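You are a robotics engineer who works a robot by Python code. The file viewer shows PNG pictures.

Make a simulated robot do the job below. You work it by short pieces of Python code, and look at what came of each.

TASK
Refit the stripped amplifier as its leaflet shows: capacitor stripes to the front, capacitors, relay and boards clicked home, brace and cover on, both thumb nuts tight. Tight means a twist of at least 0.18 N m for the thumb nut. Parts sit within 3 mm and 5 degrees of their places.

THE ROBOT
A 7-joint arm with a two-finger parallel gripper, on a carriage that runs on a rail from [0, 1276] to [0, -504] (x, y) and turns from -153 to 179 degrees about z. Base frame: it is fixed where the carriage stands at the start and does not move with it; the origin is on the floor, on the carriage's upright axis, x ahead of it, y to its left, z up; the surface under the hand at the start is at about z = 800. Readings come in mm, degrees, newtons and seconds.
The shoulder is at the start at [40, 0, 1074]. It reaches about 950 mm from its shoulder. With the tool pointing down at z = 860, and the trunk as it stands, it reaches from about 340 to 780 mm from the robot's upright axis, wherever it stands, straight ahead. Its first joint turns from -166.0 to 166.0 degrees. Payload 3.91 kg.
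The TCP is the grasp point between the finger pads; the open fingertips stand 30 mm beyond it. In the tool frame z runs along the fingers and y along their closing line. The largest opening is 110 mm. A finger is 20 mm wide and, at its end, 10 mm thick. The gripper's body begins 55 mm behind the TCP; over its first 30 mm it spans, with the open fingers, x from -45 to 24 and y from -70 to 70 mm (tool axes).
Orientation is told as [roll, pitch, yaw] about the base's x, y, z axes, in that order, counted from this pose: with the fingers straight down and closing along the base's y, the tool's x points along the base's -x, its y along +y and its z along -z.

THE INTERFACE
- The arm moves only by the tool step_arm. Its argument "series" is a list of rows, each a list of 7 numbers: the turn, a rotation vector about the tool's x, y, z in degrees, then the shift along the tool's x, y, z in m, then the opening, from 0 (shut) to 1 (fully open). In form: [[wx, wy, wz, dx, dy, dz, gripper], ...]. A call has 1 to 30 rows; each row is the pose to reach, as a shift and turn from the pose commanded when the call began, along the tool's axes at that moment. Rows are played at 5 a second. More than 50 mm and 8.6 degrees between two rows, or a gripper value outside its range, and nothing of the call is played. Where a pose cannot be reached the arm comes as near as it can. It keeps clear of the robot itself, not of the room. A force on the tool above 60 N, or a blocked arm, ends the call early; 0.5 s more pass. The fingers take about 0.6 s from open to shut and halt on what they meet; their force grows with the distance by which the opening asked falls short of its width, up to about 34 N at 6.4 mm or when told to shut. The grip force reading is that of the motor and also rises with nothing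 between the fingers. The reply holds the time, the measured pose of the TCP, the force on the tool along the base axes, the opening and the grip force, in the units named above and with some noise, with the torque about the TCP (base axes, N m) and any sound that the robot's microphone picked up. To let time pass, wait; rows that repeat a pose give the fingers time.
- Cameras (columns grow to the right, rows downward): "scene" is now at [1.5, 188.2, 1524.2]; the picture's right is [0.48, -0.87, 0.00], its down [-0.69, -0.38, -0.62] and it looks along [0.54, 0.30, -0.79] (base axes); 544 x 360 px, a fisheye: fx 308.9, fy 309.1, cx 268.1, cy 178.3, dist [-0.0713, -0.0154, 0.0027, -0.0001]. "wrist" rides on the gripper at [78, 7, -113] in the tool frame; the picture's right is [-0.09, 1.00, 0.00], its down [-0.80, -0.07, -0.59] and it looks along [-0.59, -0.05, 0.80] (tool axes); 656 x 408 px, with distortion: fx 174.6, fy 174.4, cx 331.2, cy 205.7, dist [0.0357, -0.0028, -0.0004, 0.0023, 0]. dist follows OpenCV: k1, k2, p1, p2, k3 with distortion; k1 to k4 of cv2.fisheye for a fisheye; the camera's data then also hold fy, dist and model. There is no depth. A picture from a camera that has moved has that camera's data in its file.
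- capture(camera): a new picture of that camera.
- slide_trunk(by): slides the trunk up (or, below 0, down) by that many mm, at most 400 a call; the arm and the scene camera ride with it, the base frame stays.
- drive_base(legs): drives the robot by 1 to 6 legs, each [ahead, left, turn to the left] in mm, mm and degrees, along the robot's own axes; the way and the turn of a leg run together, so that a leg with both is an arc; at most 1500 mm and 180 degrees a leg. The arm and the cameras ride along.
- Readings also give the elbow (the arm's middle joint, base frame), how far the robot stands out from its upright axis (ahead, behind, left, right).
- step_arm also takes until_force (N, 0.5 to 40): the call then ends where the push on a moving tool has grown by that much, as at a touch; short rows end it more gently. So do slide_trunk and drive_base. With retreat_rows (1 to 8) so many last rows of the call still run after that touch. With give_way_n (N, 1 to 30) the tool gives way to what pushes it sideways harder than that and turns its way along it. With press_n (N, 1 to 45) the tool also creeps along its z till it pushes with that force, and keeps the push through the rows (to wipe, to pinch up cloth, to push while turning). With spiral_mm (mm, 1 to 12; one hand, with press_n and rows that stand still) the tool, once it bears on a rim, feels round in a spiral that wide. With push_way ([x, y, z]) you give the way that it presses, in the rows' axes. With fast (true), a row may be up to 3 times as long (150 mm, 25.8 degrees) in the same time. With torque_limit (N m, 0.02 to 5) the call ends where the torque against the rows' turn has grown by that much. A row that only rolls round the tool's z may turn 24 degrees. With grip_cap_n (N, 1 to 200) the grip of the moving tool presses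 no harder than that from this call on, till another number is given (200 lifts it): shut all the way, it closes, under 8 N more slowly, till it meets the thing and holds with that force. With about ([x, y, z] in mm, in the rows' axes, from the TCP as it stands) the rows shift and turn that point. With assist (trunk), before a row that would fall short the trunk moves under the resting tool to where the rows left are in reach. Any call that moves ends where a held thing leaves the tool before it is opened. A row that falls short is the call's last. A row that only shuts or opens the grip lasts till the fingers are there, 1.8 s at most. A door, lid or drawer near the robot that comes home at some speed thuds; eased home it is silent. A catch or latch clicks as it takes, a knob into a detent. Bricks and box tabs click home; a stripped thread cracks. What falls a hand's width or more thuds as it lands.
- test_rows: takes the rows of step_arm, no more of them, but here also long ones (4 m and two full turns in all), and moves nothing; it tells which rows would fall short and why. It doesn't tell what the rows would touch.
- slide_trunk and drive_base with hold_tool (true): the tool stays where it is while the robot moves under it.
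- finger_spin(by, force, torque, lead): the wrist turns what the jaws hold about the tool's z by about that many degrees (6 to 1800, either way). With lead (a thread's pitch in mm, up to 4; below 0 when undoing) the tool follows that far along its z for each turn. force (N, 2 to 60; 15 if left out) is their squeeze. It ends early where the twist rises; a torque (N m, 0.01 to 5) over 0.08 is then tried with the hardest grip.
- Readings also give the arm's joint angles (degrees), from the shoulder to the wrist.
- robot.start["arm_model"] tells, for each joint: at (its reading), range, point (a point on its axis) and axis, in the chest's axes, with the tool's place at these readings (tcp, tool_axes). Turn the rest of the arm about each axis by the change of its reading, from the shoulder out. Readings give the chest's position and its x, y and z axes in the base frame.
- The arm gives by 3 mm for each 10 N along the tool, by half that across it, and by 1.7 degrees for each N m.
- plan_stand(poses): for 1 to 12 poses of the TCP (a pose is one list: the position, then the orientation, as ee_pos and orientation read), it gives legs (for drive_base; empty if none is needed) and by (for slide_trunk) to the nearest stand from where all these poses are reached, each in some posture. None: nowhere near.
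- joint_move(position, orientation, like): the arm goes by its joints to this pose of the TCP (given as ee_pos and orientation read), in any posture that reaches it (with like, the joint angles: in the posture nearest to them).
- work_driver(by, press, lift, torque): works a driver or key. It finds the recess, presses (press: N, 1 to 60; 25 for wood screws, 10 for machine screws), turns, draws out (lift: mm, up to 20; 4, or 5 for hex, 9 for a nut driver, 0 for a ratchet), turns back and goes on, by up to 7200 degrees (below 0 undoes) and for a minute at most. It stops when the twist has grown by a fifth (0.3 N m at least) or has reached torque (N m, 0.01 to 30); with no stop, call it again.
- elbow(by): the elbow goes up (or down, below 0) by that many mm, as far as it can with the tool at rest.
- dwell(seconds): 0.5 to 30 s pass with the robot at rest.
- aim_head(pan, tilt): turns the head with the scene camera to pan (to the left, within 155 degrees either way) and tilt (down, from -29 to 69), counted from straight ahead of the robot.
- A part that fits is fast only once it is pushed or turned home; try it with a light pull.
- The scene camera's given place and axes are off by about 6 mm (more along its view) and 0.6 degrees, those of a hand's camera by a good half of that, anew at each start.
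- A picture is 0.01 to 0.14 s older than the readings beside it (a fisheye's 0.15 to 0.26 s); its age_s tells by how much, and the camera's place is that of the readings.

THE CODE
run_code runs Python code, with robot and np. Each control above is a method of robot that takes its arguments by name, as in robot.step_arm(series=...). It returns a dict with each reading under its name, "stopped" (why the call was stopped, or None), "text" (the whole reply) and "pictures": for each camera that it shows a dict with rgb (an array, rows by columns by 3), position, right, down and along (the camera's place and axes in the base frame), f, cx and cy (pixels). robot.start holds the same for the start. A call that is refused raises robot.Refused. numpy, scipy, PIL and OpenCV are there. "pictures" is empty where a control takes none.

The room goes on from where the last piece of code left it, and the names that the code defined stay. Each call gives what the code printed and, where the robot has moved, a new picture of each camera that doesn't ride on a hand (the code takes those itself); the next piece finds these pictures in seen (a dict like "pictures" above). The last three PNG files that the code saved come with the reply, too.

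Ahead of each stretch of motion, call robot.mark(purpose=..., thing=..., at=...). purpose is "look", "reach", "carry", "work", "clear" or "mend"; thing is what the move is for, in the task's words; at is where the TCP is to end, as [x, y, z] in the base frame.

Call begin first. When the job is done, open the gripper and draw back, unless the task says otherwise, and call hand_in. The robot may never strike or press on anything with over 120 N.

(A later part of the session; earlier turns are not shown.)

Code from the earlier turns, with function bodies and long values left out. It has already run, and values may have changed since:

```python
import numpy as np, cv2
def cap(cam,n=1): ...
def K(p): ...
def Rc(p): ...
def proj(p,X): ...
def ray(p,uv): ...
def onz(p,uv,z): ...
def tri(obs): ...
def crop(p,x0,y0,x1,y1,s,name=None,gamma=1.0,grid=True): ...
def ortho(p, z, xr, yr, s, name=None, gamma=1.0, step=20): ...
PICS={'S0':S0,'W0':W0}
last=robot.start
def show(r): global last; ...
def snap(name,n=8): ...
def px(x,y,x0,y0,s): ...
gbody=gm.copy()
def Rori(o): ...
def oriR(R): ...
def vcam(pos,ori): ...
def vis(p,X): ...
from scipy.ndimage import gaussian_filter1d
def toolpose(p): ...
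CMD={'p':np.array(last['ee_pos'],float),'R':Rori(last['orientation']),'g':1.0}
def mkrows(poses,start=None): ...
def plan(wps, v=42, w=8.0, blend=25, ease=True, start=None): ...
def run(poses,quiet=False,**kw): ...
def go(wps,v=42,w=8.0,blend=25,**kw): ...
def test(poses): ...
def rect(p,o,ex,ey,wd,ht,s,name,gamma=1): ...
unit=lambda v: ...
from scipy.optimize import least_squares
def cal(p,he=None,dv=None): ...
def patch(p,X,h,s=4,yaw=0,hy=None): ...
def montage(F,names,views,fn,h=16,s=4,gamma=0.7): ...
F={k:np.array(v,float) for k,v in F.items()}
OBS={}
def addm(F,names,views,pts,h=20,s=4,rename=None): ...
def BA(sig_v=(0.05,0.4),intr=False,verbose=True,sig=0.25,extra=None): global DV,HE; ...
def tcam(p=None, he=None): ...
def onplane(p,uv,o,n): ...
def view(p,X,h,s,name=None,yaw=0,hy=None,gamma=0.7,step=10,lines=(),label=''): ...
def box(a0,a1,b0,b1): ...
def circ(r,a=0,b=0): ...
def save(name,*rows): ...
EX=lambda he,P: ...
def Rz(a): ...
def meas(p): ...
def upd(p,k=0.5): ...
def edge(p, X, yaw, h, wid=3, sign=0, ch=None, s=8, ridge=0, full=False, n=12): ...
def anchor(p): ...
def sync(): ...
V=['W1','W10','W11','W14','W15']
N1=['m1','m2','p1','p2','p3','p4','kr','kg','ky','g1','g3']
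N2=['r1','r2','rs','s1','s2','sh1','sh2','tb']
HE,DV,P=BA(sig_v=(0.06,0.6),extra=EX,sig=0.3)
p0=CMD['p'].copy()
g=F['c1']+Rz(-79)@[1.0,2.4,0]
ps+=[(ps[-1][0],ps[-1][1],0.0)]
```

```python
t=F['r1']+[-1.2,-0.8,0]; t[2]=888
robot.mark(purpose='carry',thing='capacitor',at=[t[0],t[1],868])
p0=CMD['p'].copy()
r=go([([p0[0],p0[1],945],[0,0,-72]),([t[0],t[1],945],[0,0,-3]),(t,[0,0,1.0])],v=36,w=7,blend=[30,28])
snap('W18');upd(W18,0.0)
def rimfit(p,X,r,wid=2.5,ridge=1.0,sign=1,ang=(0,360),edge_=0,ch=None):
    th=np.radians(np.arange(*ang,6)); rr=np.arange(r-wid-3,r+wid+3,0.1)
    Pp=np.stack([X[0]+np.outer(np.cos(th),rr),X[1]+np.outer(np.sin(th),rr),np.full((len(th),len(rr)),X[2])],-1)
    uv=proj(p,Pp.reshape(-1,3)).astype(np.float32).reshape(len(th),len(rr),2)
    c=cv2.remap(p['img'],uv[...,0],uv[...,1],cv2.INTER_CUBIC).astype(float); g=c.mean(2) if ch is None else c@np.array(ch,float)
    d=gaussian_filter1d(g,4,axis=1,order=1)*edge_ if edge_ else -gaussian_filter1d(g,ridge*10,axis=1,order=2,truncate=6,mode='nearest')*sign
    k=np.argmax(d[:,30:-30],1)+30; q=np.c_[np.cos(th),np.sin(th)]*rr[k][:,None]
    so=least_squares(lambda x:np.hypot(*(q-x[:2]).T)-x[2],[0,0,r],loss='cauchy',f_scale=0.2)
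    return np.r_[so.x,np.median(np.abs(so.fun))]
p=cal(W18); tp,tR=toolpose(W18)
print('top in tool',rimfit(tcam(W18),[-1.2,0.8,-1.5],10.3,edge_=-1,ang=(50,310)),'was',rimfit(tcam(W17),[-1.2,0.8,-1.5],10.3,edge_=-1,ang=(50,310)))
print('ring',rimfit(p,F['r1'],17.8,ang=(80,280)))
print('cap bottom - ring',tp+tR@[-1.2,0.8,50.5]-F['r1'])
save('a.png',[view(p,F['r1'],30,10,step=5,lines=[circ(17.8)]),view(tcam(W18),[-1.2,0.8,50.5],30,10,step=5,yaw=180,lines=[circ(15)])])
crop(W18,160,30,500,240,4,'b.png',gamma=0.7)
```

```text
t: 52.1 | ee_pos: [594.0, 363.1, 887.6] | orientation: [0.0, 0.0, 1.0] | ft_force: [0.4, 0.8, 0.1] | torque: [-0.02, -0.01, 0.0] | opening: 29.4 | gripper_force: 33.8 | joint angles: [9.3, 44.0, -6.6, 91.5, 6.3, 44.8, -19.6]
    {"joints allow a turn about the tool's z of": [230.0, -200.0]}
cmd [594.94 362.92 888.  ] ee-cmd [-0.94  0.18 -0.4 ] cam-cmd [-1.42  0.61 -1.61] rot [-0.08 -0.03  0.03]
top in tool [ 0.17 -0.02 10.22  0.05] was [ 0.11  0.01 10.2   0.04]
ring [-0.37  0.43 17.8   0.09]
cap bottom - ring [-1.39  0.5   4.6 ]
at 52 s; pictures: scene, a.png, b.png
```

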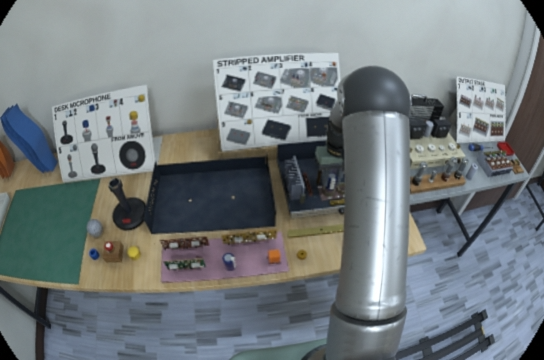

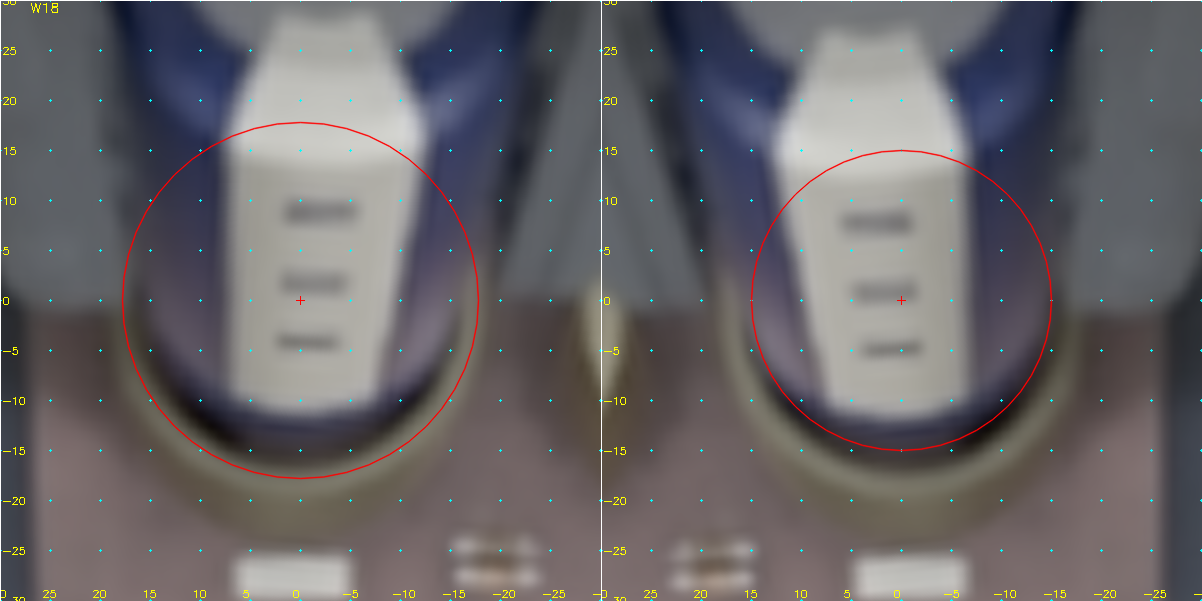

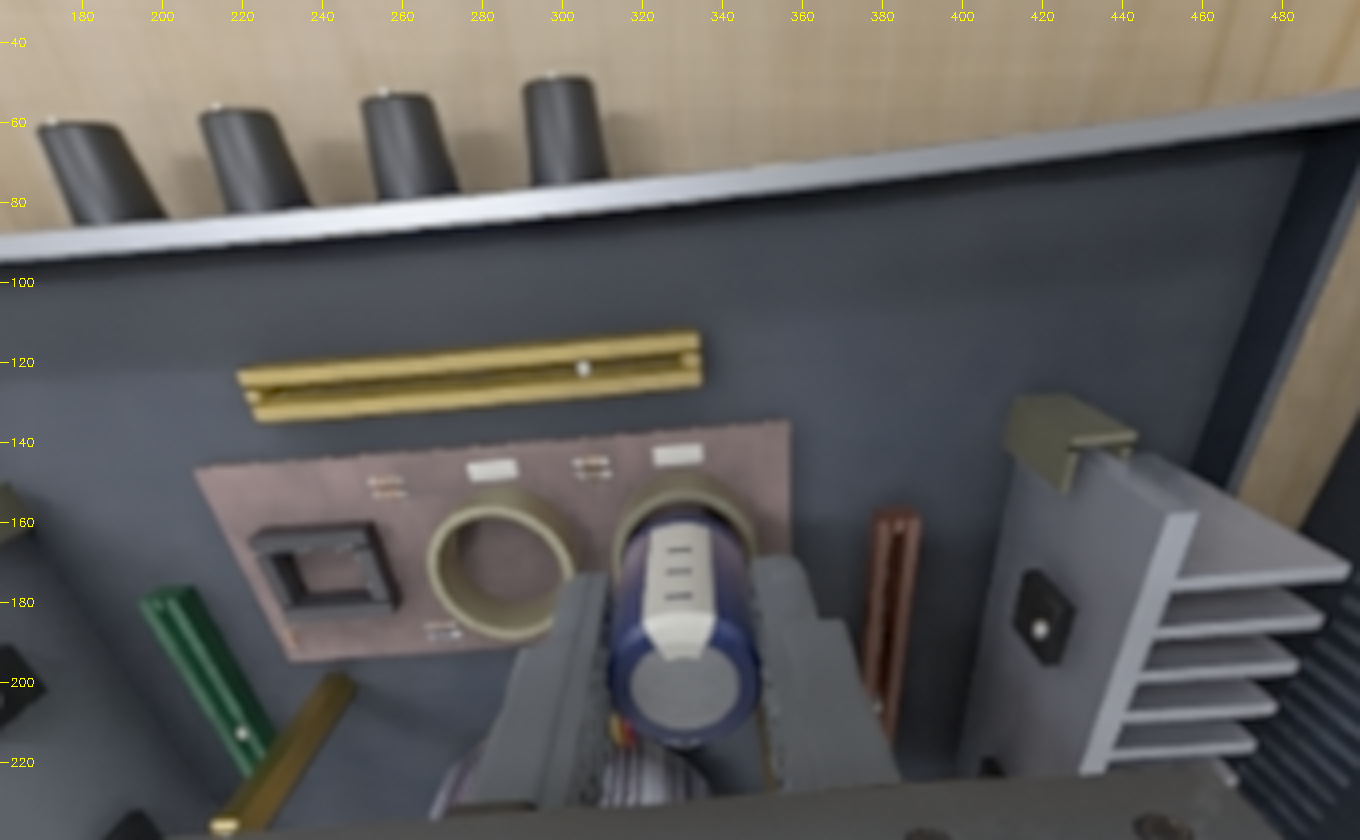

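```python
t=CMD['p']+[1.2,-0.1,-3]; R=CMD['R']; t2=t.copy(); t2[2]=858
robot.mark(purpose='work',thing='capacitor',at=[t[0],t[1],867])
ps=[(t,R,0)]+plan([(t2,)],v=4,start=(t,R,0))
r=run(ps,until_force=25)
print(r['text'])
snap('W19');upd(W19,0.0)
print('top in tool',rimfit(tcam(W19),[-1.2,0.8,-1.5],10.3,edge_=-1,ang=(50,310)))
crop(W19,160,30,500,240,4,'b.png',gamma=0.7)
```

```text
t: 54.4 | ee_pos: [594.8, 364.6, 861.7] | orientation: [0.0, -0.2, 1.0] | ft_force: [0.6, 1.3, 11.8] | torque: [0.08, 0.01, 0.03] | opening: 29.4 | gripper_force: 33.6 | joint angles: [9.7, 46.7, -6.1, 91.2, 6.6, 42.2, -20.0]
    {"joints allow a turn about the tool's z of": [230.0, -200.0], 'heard': 'snap'}
t: 54.4
ee_pos: [594.8, 364.6, 861.7]
orientation: [0.0, -0.2, 1.0]
ft_force: [0.6, 1.3, 11.8]
torque: [0.08, 0.01, 0.03]
opening: 29.4
gripper_force: 33.6
joint angles: [9.7, 46.7, -6.1, 91.2, 6.6, 42.2, -20.0]
elbow: [338.3, 443.3, 1309.2]
joints allow a turn about the tool's z of: [230.0, -200.0]
trunk travel left (down, up): [-519.0, 71.0]
robot x, y, heading: [-1.3, 504.0, -0.2]
stands out: [651.0, 209.0, 984.0, 1216.0]
chest position: [-0.5, 502.9, 1074.0]
chest axes: [[1.0, -0.0015, 0.0005], [0.0015, 1.0, -0.0002], [-0.0005, 0.0002, 1.0]]
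head pan, tilt: [-7.9, 46.9]
heard: snap
cmd [596.14 362.82 858.  ] ee-cmd [-1.34  1.78  3.7 ] cam-cmd [-1.18  0.51  3.78] rot [-0.   -0.24  0.03]
top in tool [ 0.16 -0.02 10.22  0.04]
at 54 s; pictures: scene, b.png
```

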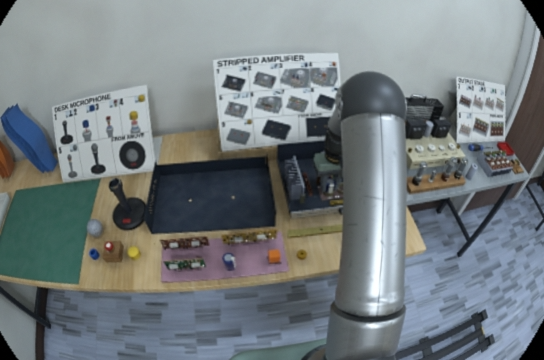

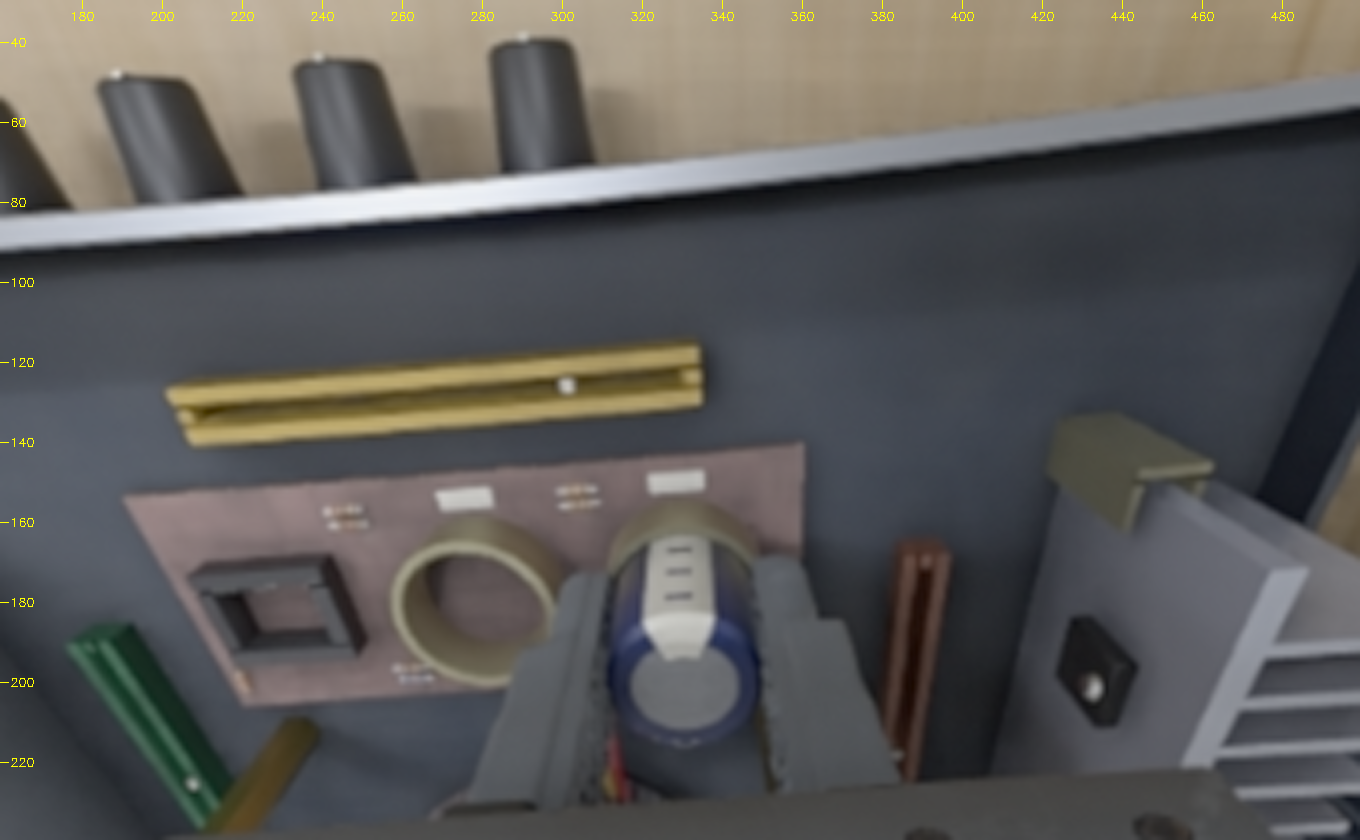

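```python
def pull(f=3.5):
    fz=last.get('mean force',last['ft_force'])[2]
    t=CMD['p']+[0,0,(fz+f)*0.3]
    return run([(t,CMD['R'],CMD['g'])]*3)
r=pull()
print('c2',rimfit(cal(W16),F['c2'],10.3,edge_=-1,ang=(-60,200)),rimfit(cal(W17),F['c2'],10.3,edge_=-1,ang=(-60,200)))
save('a.png',[view(cal(p),F['c2']+np.r_[rimfit(cal(p),F['c2'],10.3,edge_=-1,ang=(-60,200))[:2],0],20,16,step=5,yaw=69,lines=[circ(10.3)]) for p in (W16,W17)])
```

```text
t: 55.1 | ee_pos: [594.9, 364.6, 861.7] | orientation: [0.0, -0.2, 1.0] | ft_force: [3.1, 1.1, 0.7] | torque: [0.07, -0.07, -0.01] | opening: 29.4 | gripper_force: 33.9 | joint angles: [9.7, 46.6, -6.0, 91.3, 6.6, 42.2, -19.9]
    {'mean force': [2.76, 0.88, 1.59], "joints allow a turn about the tool's z of": [230.0, -200.0]}
c2 [ 2.15  0.27 10.15  0.02] [ 0.97  2.16 10.01  0.03]
at 55 s; pictures: scene, a.png
```

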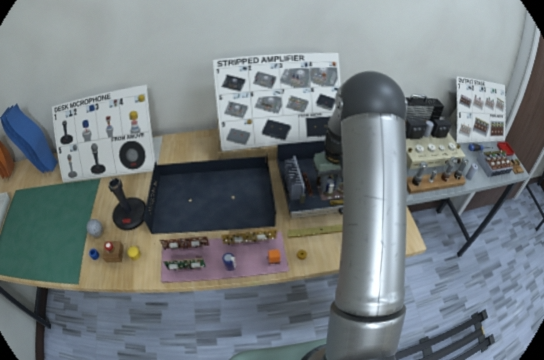

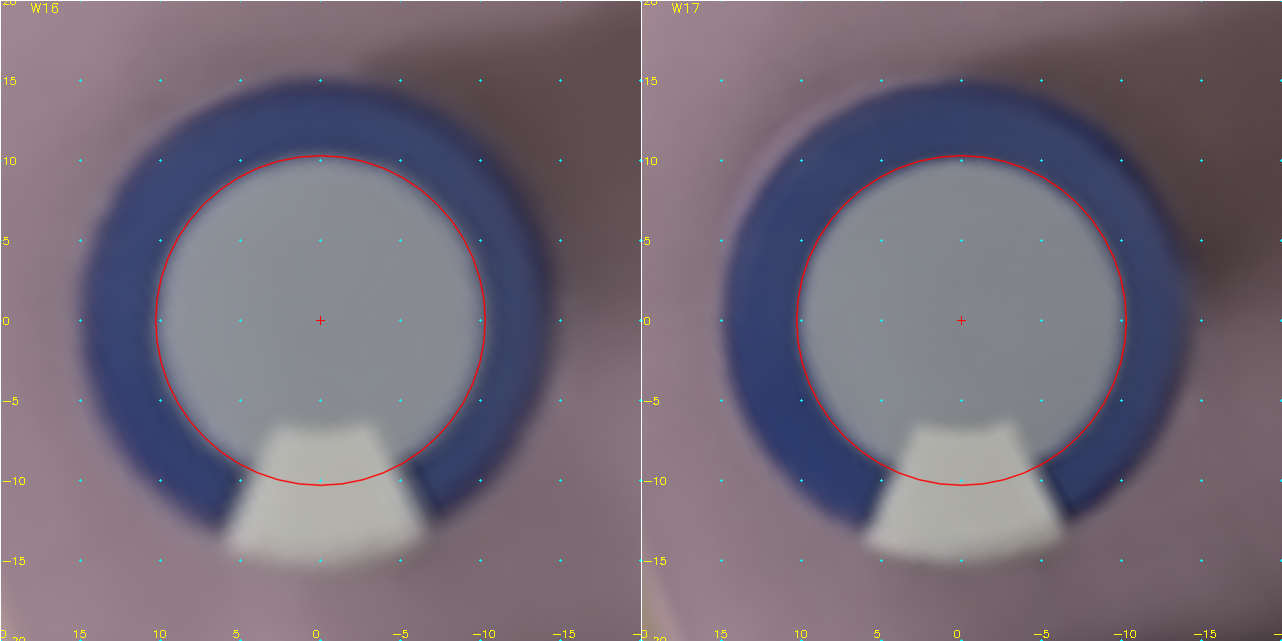

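```python
def pull(f=3.5):
    fz=last['ft_force'][2]
    t=CMD['p']+[0,0,(fz+f)*0.42]
    return run([(t,CMD['R'],CMD['g'])]*3)
z0=last['ee_pos'][2]
r=pull()
if r['ft_force'][2]<-1.8 and r['ee_pos'][2]-z0<0.9:
    p0=CMD['p'].copy()
    robot.mark(purpose='clear',thing='capacitor',at=[p0[0],p0[1],930])
    run([(p0-[0,0,1.5],CMD['R'],0.40)])
    g=F['c2']+[1,1,0]
    robot.mark(purpose='reach',thing='capacitor',at=[g[0],g[1],859])
    r=go([([p0[0],p0[1],935],None,0.42),([g[0],g[1],935],[0,0,-19.7],0.44),([g[0],g[1],897],)],blend=[30,19])
    snap('W20');upd(W20,0.3)
    print(rimfit(cal(W20),F['c2'],10.3,edge_=-1,ang=(-60,200)))
    view(cal(W20),F['c2'],22,16,'a.png',step=5,yaw=70.3,lines=[circ(15),circ(10)])
    crop(W20,0,0,656,408,2,'b.png',gamma=0.7)
```

```text
t: 55.8 | ee_pos: [594.9, 364.6, 861.7] | orientation: [0.0, -0.2, 1.0] | ft_force: [3.2, 0.4, -3.3] | torque: [0.07, -0.16, 0.0] | opening: 29.4 | gripper_force: 33.8 | joint angles: [9.7, 46.6, -6.0, 91.4, 6.6, 42.2, -19.9]
    {'mean force': [3.4, 1.04, -3.86], "joints allow a turn about the tool's z of": [230.0, -200.0]}
t: 56.4 | ee_pos: [594.4, 363.3, 861.9] | orientation: [0.0, -0.2, 1.0] | ft_force: [-0.1, -0.4, 0.9] | torque: [0.02, 0.0, -0.02] | opening: 44.1 | gripper_force: 0.1 | joint angles: [9.8, 46.5, -6.0, 91.5, 6.6, 42.1, -20.1]
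    {"joints allow a turn about the tool's z of": [230.0, -200.0]}
t: 59.7 | ee_pos: [387.4, 682.3, 897.5] | orientation: [0.3, 0.0, -19.5] | ft_force: [0.3, 0.4, 0.2] | torque: [-0.01, 0.02, -0.03] | opening: 47.3 | gripper_force: 0.1 | joint angles: [-33.8, 24.6, -7.3, 128.2, 6.9, 27.3, 40.4]
    {"joints allow a turn about the tool's z of": [180.0, -280.0]}
cmd [390.87 680.94 897.  ] ee-cmd [-3.47  1.36  0.5 ] cam-cmd [-3.56  0.6   0.66] rot [ 0.25 -0.16  0.18]
[ 0.41  1.53 10.2   0.06]
at 60 s; pictures: scene, a.png, b.png
```

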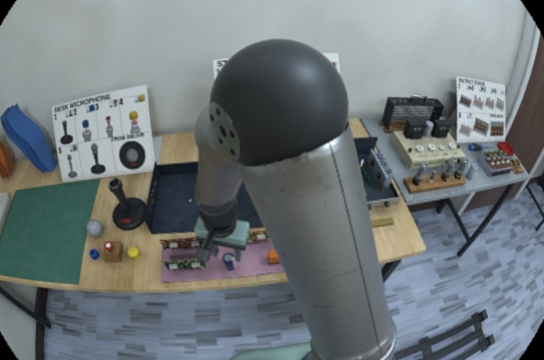

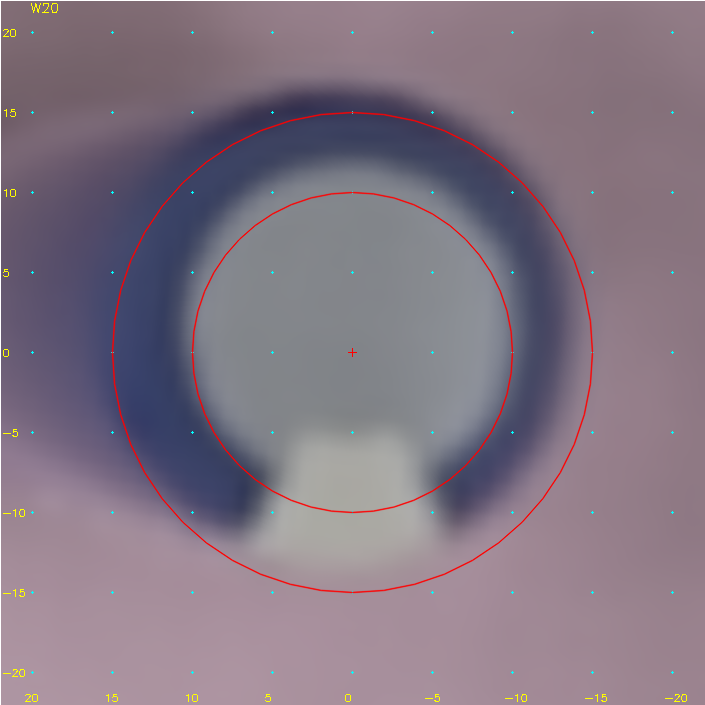

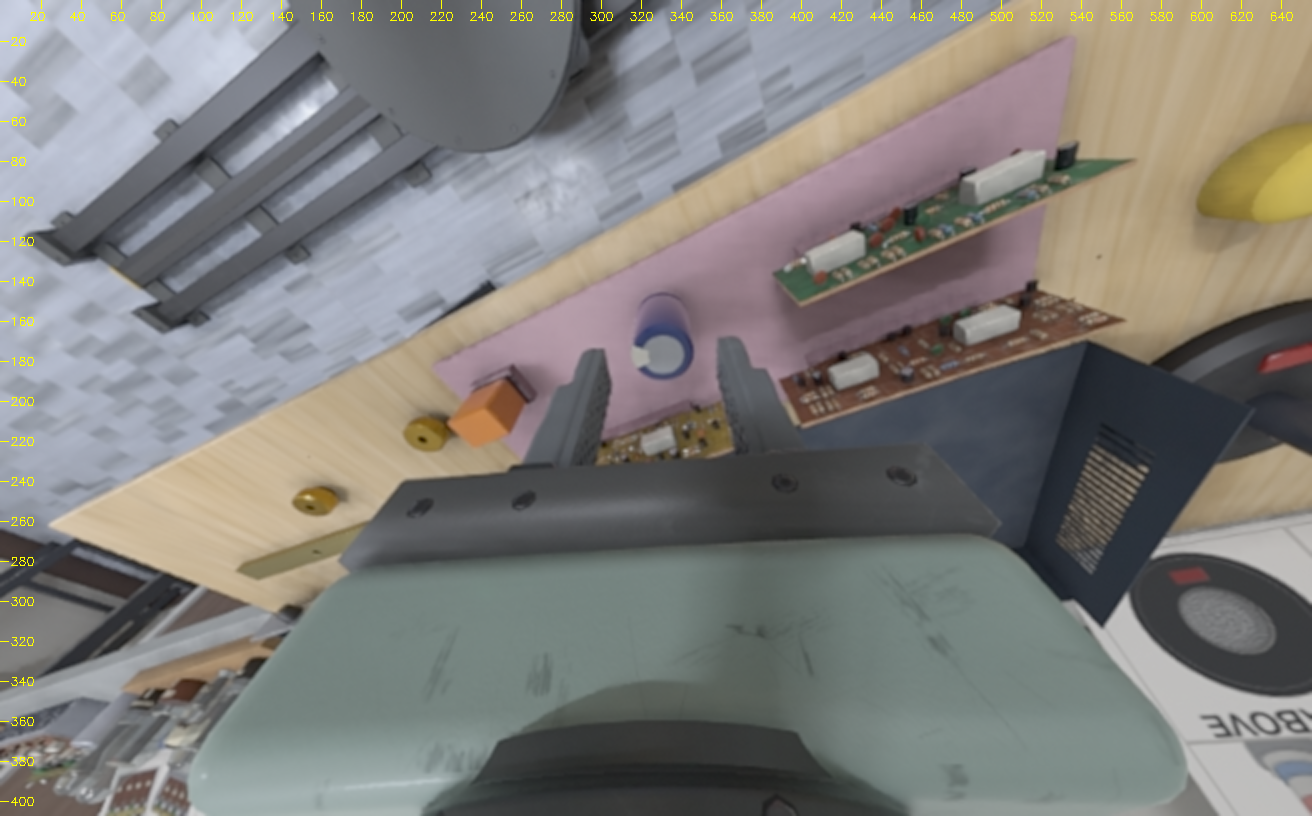

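```python
CMD['p']=CMD['p']+0.7*(toolpose(W20)[0]-CMD['p'])
g=F['c2']+[0.4,1.5,0]; g[2]=859
robot.mark(purpose='reach',thing='capacitor',at=g.tolist())
ps=plan([(g,[0,0,-19.9],0.42)],v=20); ps+=[(ps[-1][0],ps[-1][1],0.0)]
r=run(ps)
snap('W21');upd(W21,0.3)
zt=meas(W21)[0][2]-856
o=rimfit(tcam(W21),[0,0,zt],10.3,edge_=-1,ang=(-40,220),wid=3.5); print(zt,o)
cin=np.array([o[0],o[1],zt+47])
if abs(r['opening']-29.6)<1.5 and np.hypot(*o[:2])<4:
    R=Rori([0,0,-89.6]); t=F['r2']-R@cin; t[2]=831.4+cin[2]+6
    robot.mark(purpose='carry',thing='capacitor',at=[t[0],t[1],866])
    p0=CMD['p'].copy()
    r=go([([p0[0],p0[1],945],[0,0,-23]),([t[0],t[1],950],[0,0,-87]),(t,R)],v=36,w=7,blend=[30,24])
    snap('W22');upd(W22,0.0)
    p=cal(W22); tp,tR=toolpose(W22)
    print('top in tool',rimfit(tcam(W22),[0,0,zt],10.3,edge_=-1,ang=(-40,220),wid=3.5))
    print('ring',rimfit(p,F['r2'],17.8,ang=(-10,190)))
    print('cap bottom - ring',tp+tR@cin-F['r2'])
    save('a.png',[view(p,F['r2'],30,10,step=5,lines=[circ(17.8)]),view(p,tp+tR@(cin-[0,0,47]),30,10,step=5,lines=[circ(10.3)])])
    crop(W22,160,30,500,240,4,'b.png',gamma=0.7)
```

```text
t: 61.0 | ee_pos: [390.7, 682.4, 855.1] | orientation: [-0.3, -0.1, -20.0] | ft_force: [-0.2, 0.0, 1.0] | torque: [0.01, 0.0, -0.01] | opening: 29.0 | gripper_force: 33.9 | joint angles: [-33.0, 30.9, -6.3, 127.6, 8.0, 22.0, 40.0]
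    {"joints allow a turn about the tool's z of": [180.0, -280.0]}
cmd [390.27 681.44 859.  ] ee-cmd [ 0.43  0.96 -3.9 ] cam-cmd [ 0.45 -0.33 -3.25] rot [-0.34 -0.01 -0.15]
-0.573635520746393 [ 0.62  0.79 10.17  0.05]
t: 65.0 | ee_pos: [599.0, 315.1, 883.1] | orientation: [-0.2, 0.2, -89.7] | ft_force: [0.4, 0.1, -0.1] | torque: [0.03, -0.03, 0.0] | opening: 29.0 | gripper_force: 33.9 | joint angles: [1.5, 49.6, -25.9, 86.8, 26.0, 49.8, 53.1]
    {"joints allow a turn about the tool's z of": [140.0, -280.0]}
cmd [595.71 315.24 883.83] ee-cmd [ 3.29 -0.14 -0.73] cam-cmd [ 3.47  0.35 -2.07] rot [ 0.15  0.14 -0.12]
top in tool [ 0.61  0.78 10.18  0.04]
ring [-0.02  2.26 16.29  0.25]
cap bottom - ring [3.41 0.44 3.93]
at 65 s; pictures: scene, a.png, b.png
```

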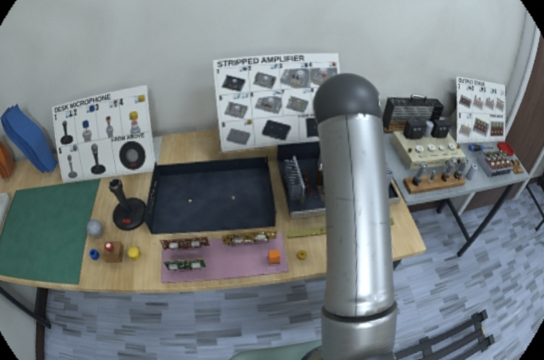

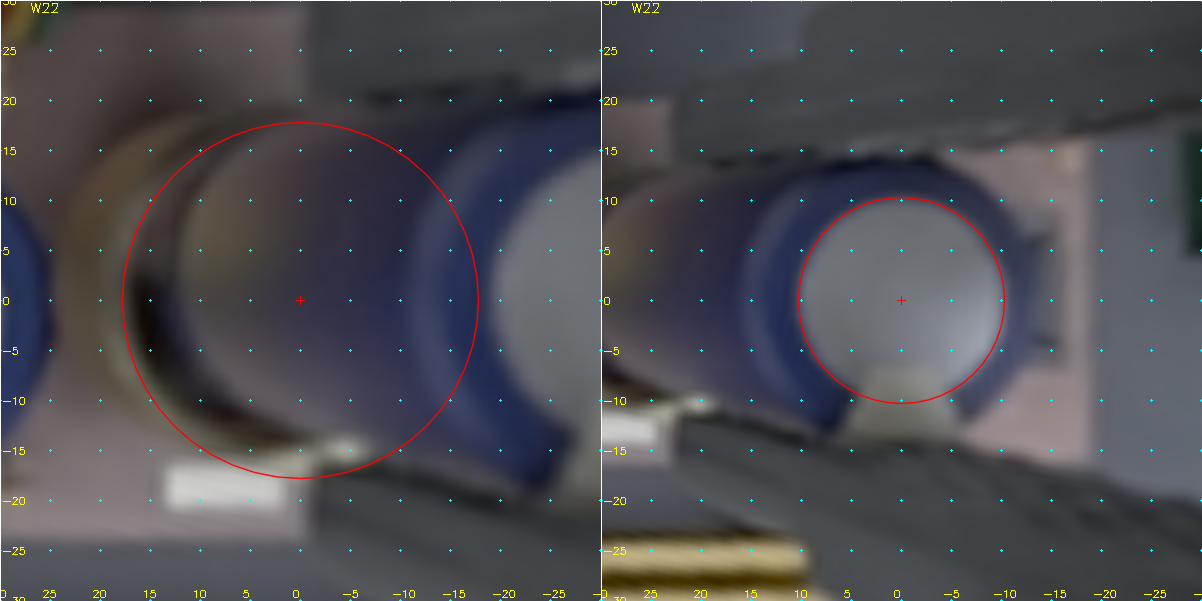

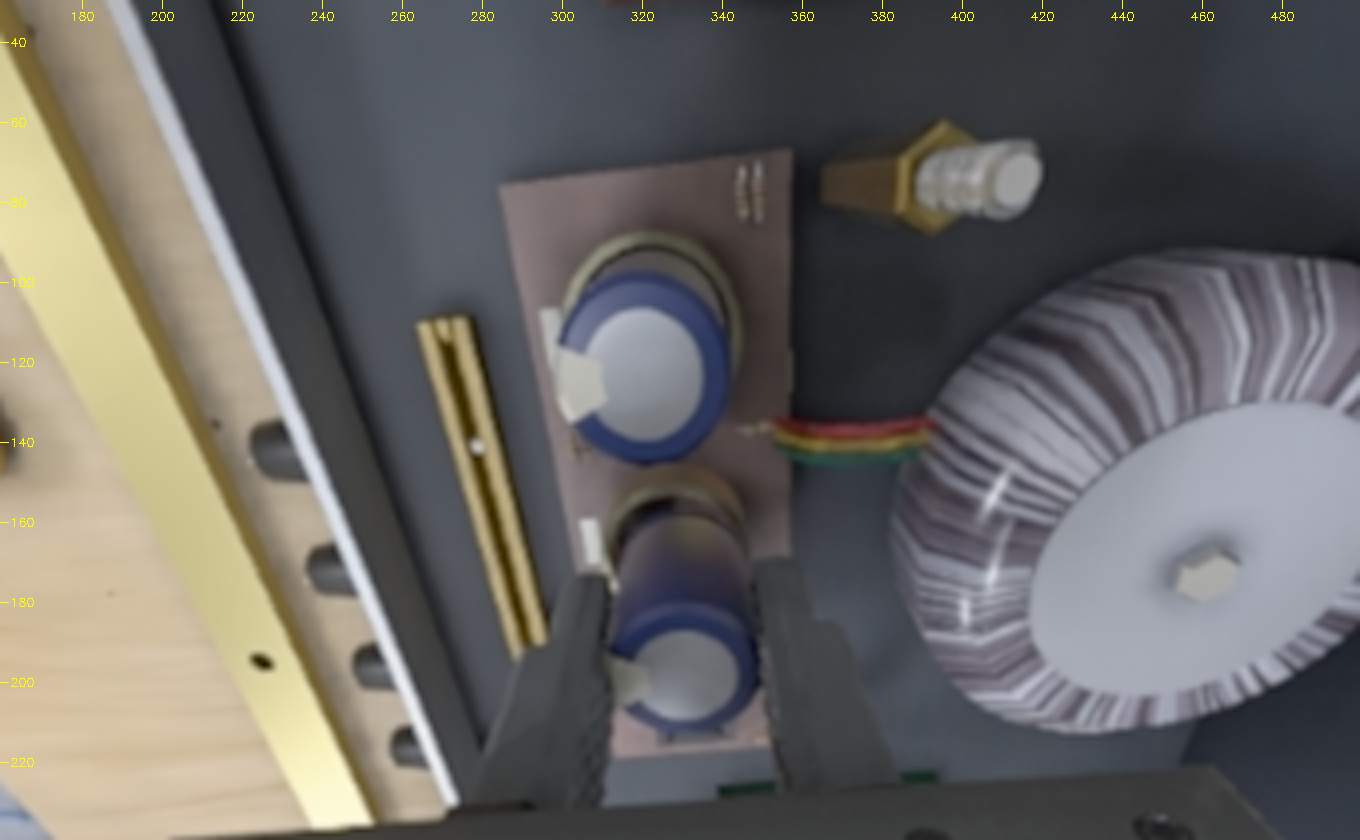

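```python
REF={'m1':'W10','m2':'W10','p1':'W10','p2':'W14','p3':'W10','p4':'W14','ky':'W10','kr':'W10','kg':'W14','sp3':'W4','sp2':'W4','sp1':'W3','bh1':'W4','n2':'W3','n1':'W1','bh2':'W1'}
def match(p,n,h=None,sr=4,s=6):
    h=h or {'m':8,'p':4,'k':3.5,'s':3.5}.get(n[0],6); hx=4 if n[0]=='m' else h
    T=patch(cal(PICS[REF[n]]),F[n],hx,s,hy=h).mean(2); I=patch(p,F[n],hx+sr,s,hy=h+sr).mean(2)
    if I.min()<=0: return None,0
    m=cv2.matchTemplate(I,T,cv2.TM_CCOEFF_NORMED); i,j=np.unravel_index(m.argmax(),m.shape)
    if min(i,j)==0 or max(i,j)==len(m)-1: return None,0
    return np.array([-(i-sr*s)/s,-(j-sr*s)/s,0]),m.max()
def loc(p,names=None,thr=0.8,keep=True):
    DV.pop(p['name'],None); q=cal(p); ob={}
    for n in (names or REF):
        uv=proj(q,F[n])[0]
        if not(4<uv[0]<652 and 4<uv[1]<404) or gbody[int(uv[1]),int(uv[0])]: continue
        d,sc=match(q,n)
        if d is not None and sc>thr: ob[n]=proj(q,F[n]+d)[0]
    if not ob: print('no marks'); return q
    X=np.array([F[n] for n in ob]); U=np.array(list(ob.values()))
    so=least_squares(lambda d:np.r_[((proj(cal(p,dv=d),X)-U)/0.3).ravel(),d/np.array([.1]*3+[.8]*3)],np.zeros(6),loss='soft_l1',f_scale=2)
    DV[p['name']]=so.x; e=np.linalg.norm(proj(cal(p),X)-U,axis=1)
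    print('loc',p['name'],so.x,dict(zip(ob,e.round(1).tolist())))
    if keep:
        for n,u,k in zip(ob,U,e):
            if k<1: OBS[(n,p['name'])]=u
    return cal(p)
def tpose(p):
    q=cal(p); tc=tcam(); R=Rc(q).T@Rc(tc); return q['position']-R@tc['position'],R
for q in (W18,W19,W22): loc(q)
tp,tR=tpose(W22); print(tp,oriR(tR),'cap bottom - ring',tp+tR@cin-F['r2'])
print('cap1',rimfit(cal(W22),[*F['r1'][:2],863.4],10.3,edge_=-1,ang=(-130,130)))
```

```text
loc W18 [-0.01 -0.04 -0.02  0.35 -0.12  0.2 ] {'m1': 0.1, 'm2': 0.2, 'p1': 0.1, 'p2': 0.2, 'p4': 0.2, 'ky': 0.4}
loc W19 [-0.01 -0.04  0.04  0.77 -0.14 -0.59] {'m1': 0.1, 'm2': 0.1, 'p1': 0.4, 'p2': 0.3, 'p4': 0.1, 'ky': 0.4}
loc W22 [-0.01  0.01  0.08 -1.09 -0.95  0.18] {'m2': 0.2, 'p1': 0.5, 'p2': 0.3, 'p3': 0.4, 'ky': 0.3, 'sp2': 0.3, 'bh1': 0.3, 'n1': 0.2, 'bh2': 0.6}
[598.17 314.6  881.96] [ -0.1    0.1  -89.66] cap bottom - ring [ 2.38 -0.56  4.12]
cap1 [ 0.04  0.32 10.14  0.05]
at 65 s; pictures: none, as the robot has not moved
```

```python
t=CMD['p']+[-2.8,0.6,-1.5]; R=CMD['R']; t2=t.copy(); t2[2]=858
robot.mark(purpose='work',thing='capacitor',at=[t[0],t[1],863])
ps=[(t,R,0)]+plan([(t2,)],v=4,start=(t,R,0))
r=run(ps,until_force=25)
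if r.get('heard')=='snap' and not r['stopped']: r=pull()
snap('W23');loc(W23);print(tpose(W23)[0])
print('top in tool',rimfit(tcam(W23),[0,0,zt],10.3,edge_=-1,ang=(-40,220),wid=3.5))
crop(W23,160,30,500,240,4,'b.png',gamma=0.7)
save('a.png',*[[view(cal(p),[390,565,z],25,6,step=5,lines=[box(-11,11,-14,14)]) for p in (W1,W2,W3,W7,W20)] for z in (846,)])
```

```text
t: 67.0 | ee_pos: [595.7, 315.5, 864.1] | orientation: [0.3, 0.0, -89.7] | ft_force: [3.0, 0.9, 16.1] | torque: [-0.01, 0.01, 0.0] | opening: 29.0 | gripper_force: 34.2 | joint angles: [1.9, 50.9, -25.1, 87.8, 26.8, 47.1, 52.4]
    {"joints allow a turn about the tool's z of": [140.0, -280.0], 'heard': 'snap'}
t: 67.7 | ee_pos: [595.7, 315.4, 864.1] | orientation: [0.2, 0.0, -89.7] | ft_force: [5.0, 0.4, -2.8] | torque: [-0.04, -0.14, 0.0] | opening: 29.0 | gripper_force: 34.1 | joint angles: [1.9, 50.7, -25.1, 88.0, 26.7, 47.1, 52.4]
    {'mean force': [4.67, -0.37, -2.29], "joints allow a turn about the tool's z of": [140.0, -280.0]}
loc W23 [ 0.   -0.06  0.1   0.3  -0.76 -0.83] {'p1': 0.8, 'p2': 0.3, 'p3': 0.5, 'ky': 0.2, 'sp2': 0.2, 'bh1': 0.3, 'bh2': 0.4}
[595.61 315.31 863.33]
top in tool [ 0.6   0.79 10.18  0.03]
at 68 s; pictures: scene, b.png, a.png
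```

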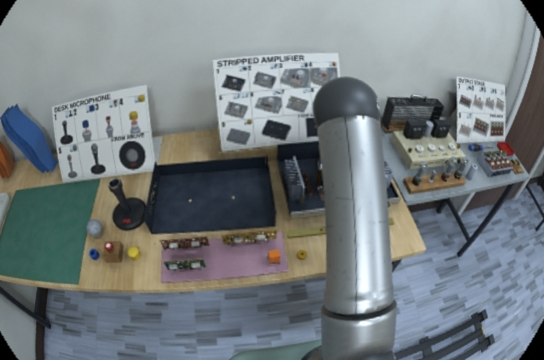

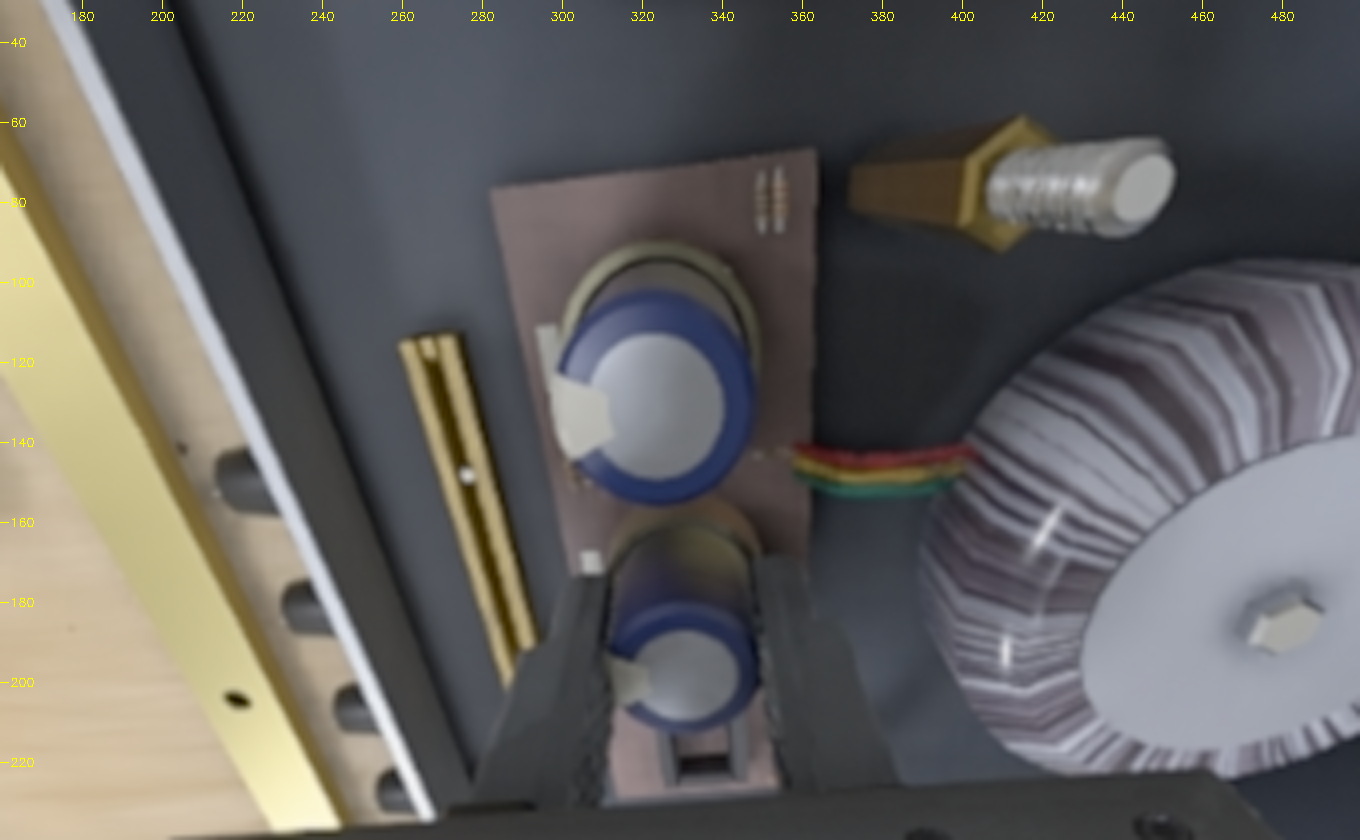

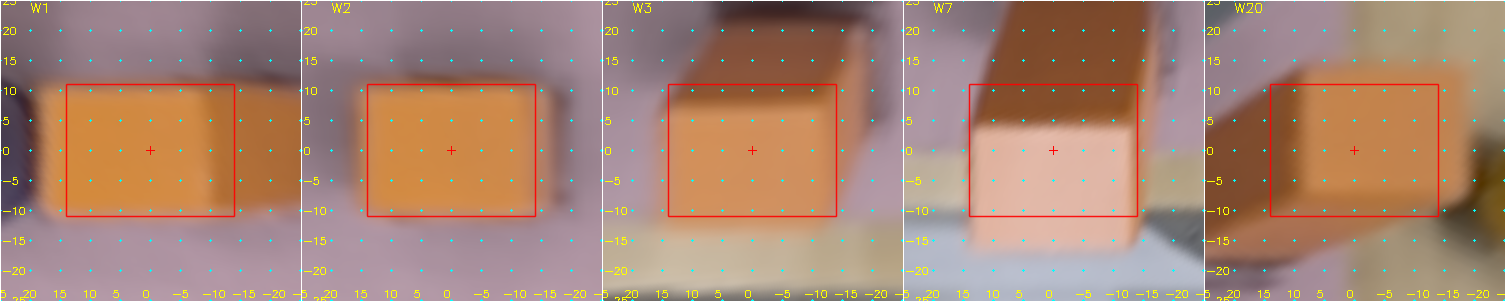

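```python
p0=CMD['p'].copy()
robot.mark(purpose='clear',thing='capacitor',at=[p0[0],p0[1],930])
run([(p0-[0,0,1.2],CMD['R'],0.38)])
CMD['p']=0.3*CMD['p']+0.7*(np.array(last['ee_pos'])-[0,0.7,0.4]); p0=CMD['p'].copy()
g=np.array([390,565.5,852.5])
robot.mark(purpose='reach',thing='relay',at=[g[0],g[1],857])
r=go([([p0[0],p0[1],935],None,0.38),([g[0],g[1],935],[0,0,-90],0.36),([g[0],g[1],893],)],blend=[30,20])
snap('W24');upd(W24,0.3);loc(W24)
save('a.png',[view(cal(p),g,25,6,step=5,lines=[box(-10.5,10.5,-13.5,13.5)]) for p in (W1,W2,W7,W21,W24)])
crop(W24,200,30,540,240,4,'b.png',gamma=0.7)
save('c.png',[crop(W21,180,170,280,260,8,gamma=0.6),crop(W7,470,30,570,120,8,gamma=0.6)])
```

```text
t: 68.5 | ee_pos: [593.0, 316.6, 864.5] | orientation: [-0.3, 0.1, -89.6] | ft_force: [-0.7, -0.2, -0.6] | torque: [-0.01, -0.03, 0.03] | opening: 42.4 | gripper_force: 0.0 | joint angles: [1.7, 50.8, -25.2, 88.0, 26.6, 47.5, 52.6]
    {"joints allow a turn about the tool's z of": [140.0, -280.0]}
t: 71.5 | ee_pos: [392.4, 566.4, 891.9] | orientation: [0.1, -0.1, -89.7] | ft_force: [0.1, 0.5, -0.1] | torque: [0.0, 0.02, 0.02] | opening: 39.1 | gripper_force: 0.1 | joint angles: [-32.7, 24.3, -24.9, 134.2, 23.7, 25.3, 77.8]
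    {"joints allow a turn about the tool's z of": [130.0, -330.0]}
cmd [390.  565.5 893. ] ee-cmd [ 2.4  0.9 -1.1] cam-cmd [ 2.04  0.32 -0.77] rot [-0.14 -0.09  0.29]
loc W24 [-0.01  0.08 -0.02 -0.71 -0.7  -0.91] {'sp3': 1.1, 'n2': 0.6}
at 71 s; pictures: scene, a.png, b.png, c.png
```

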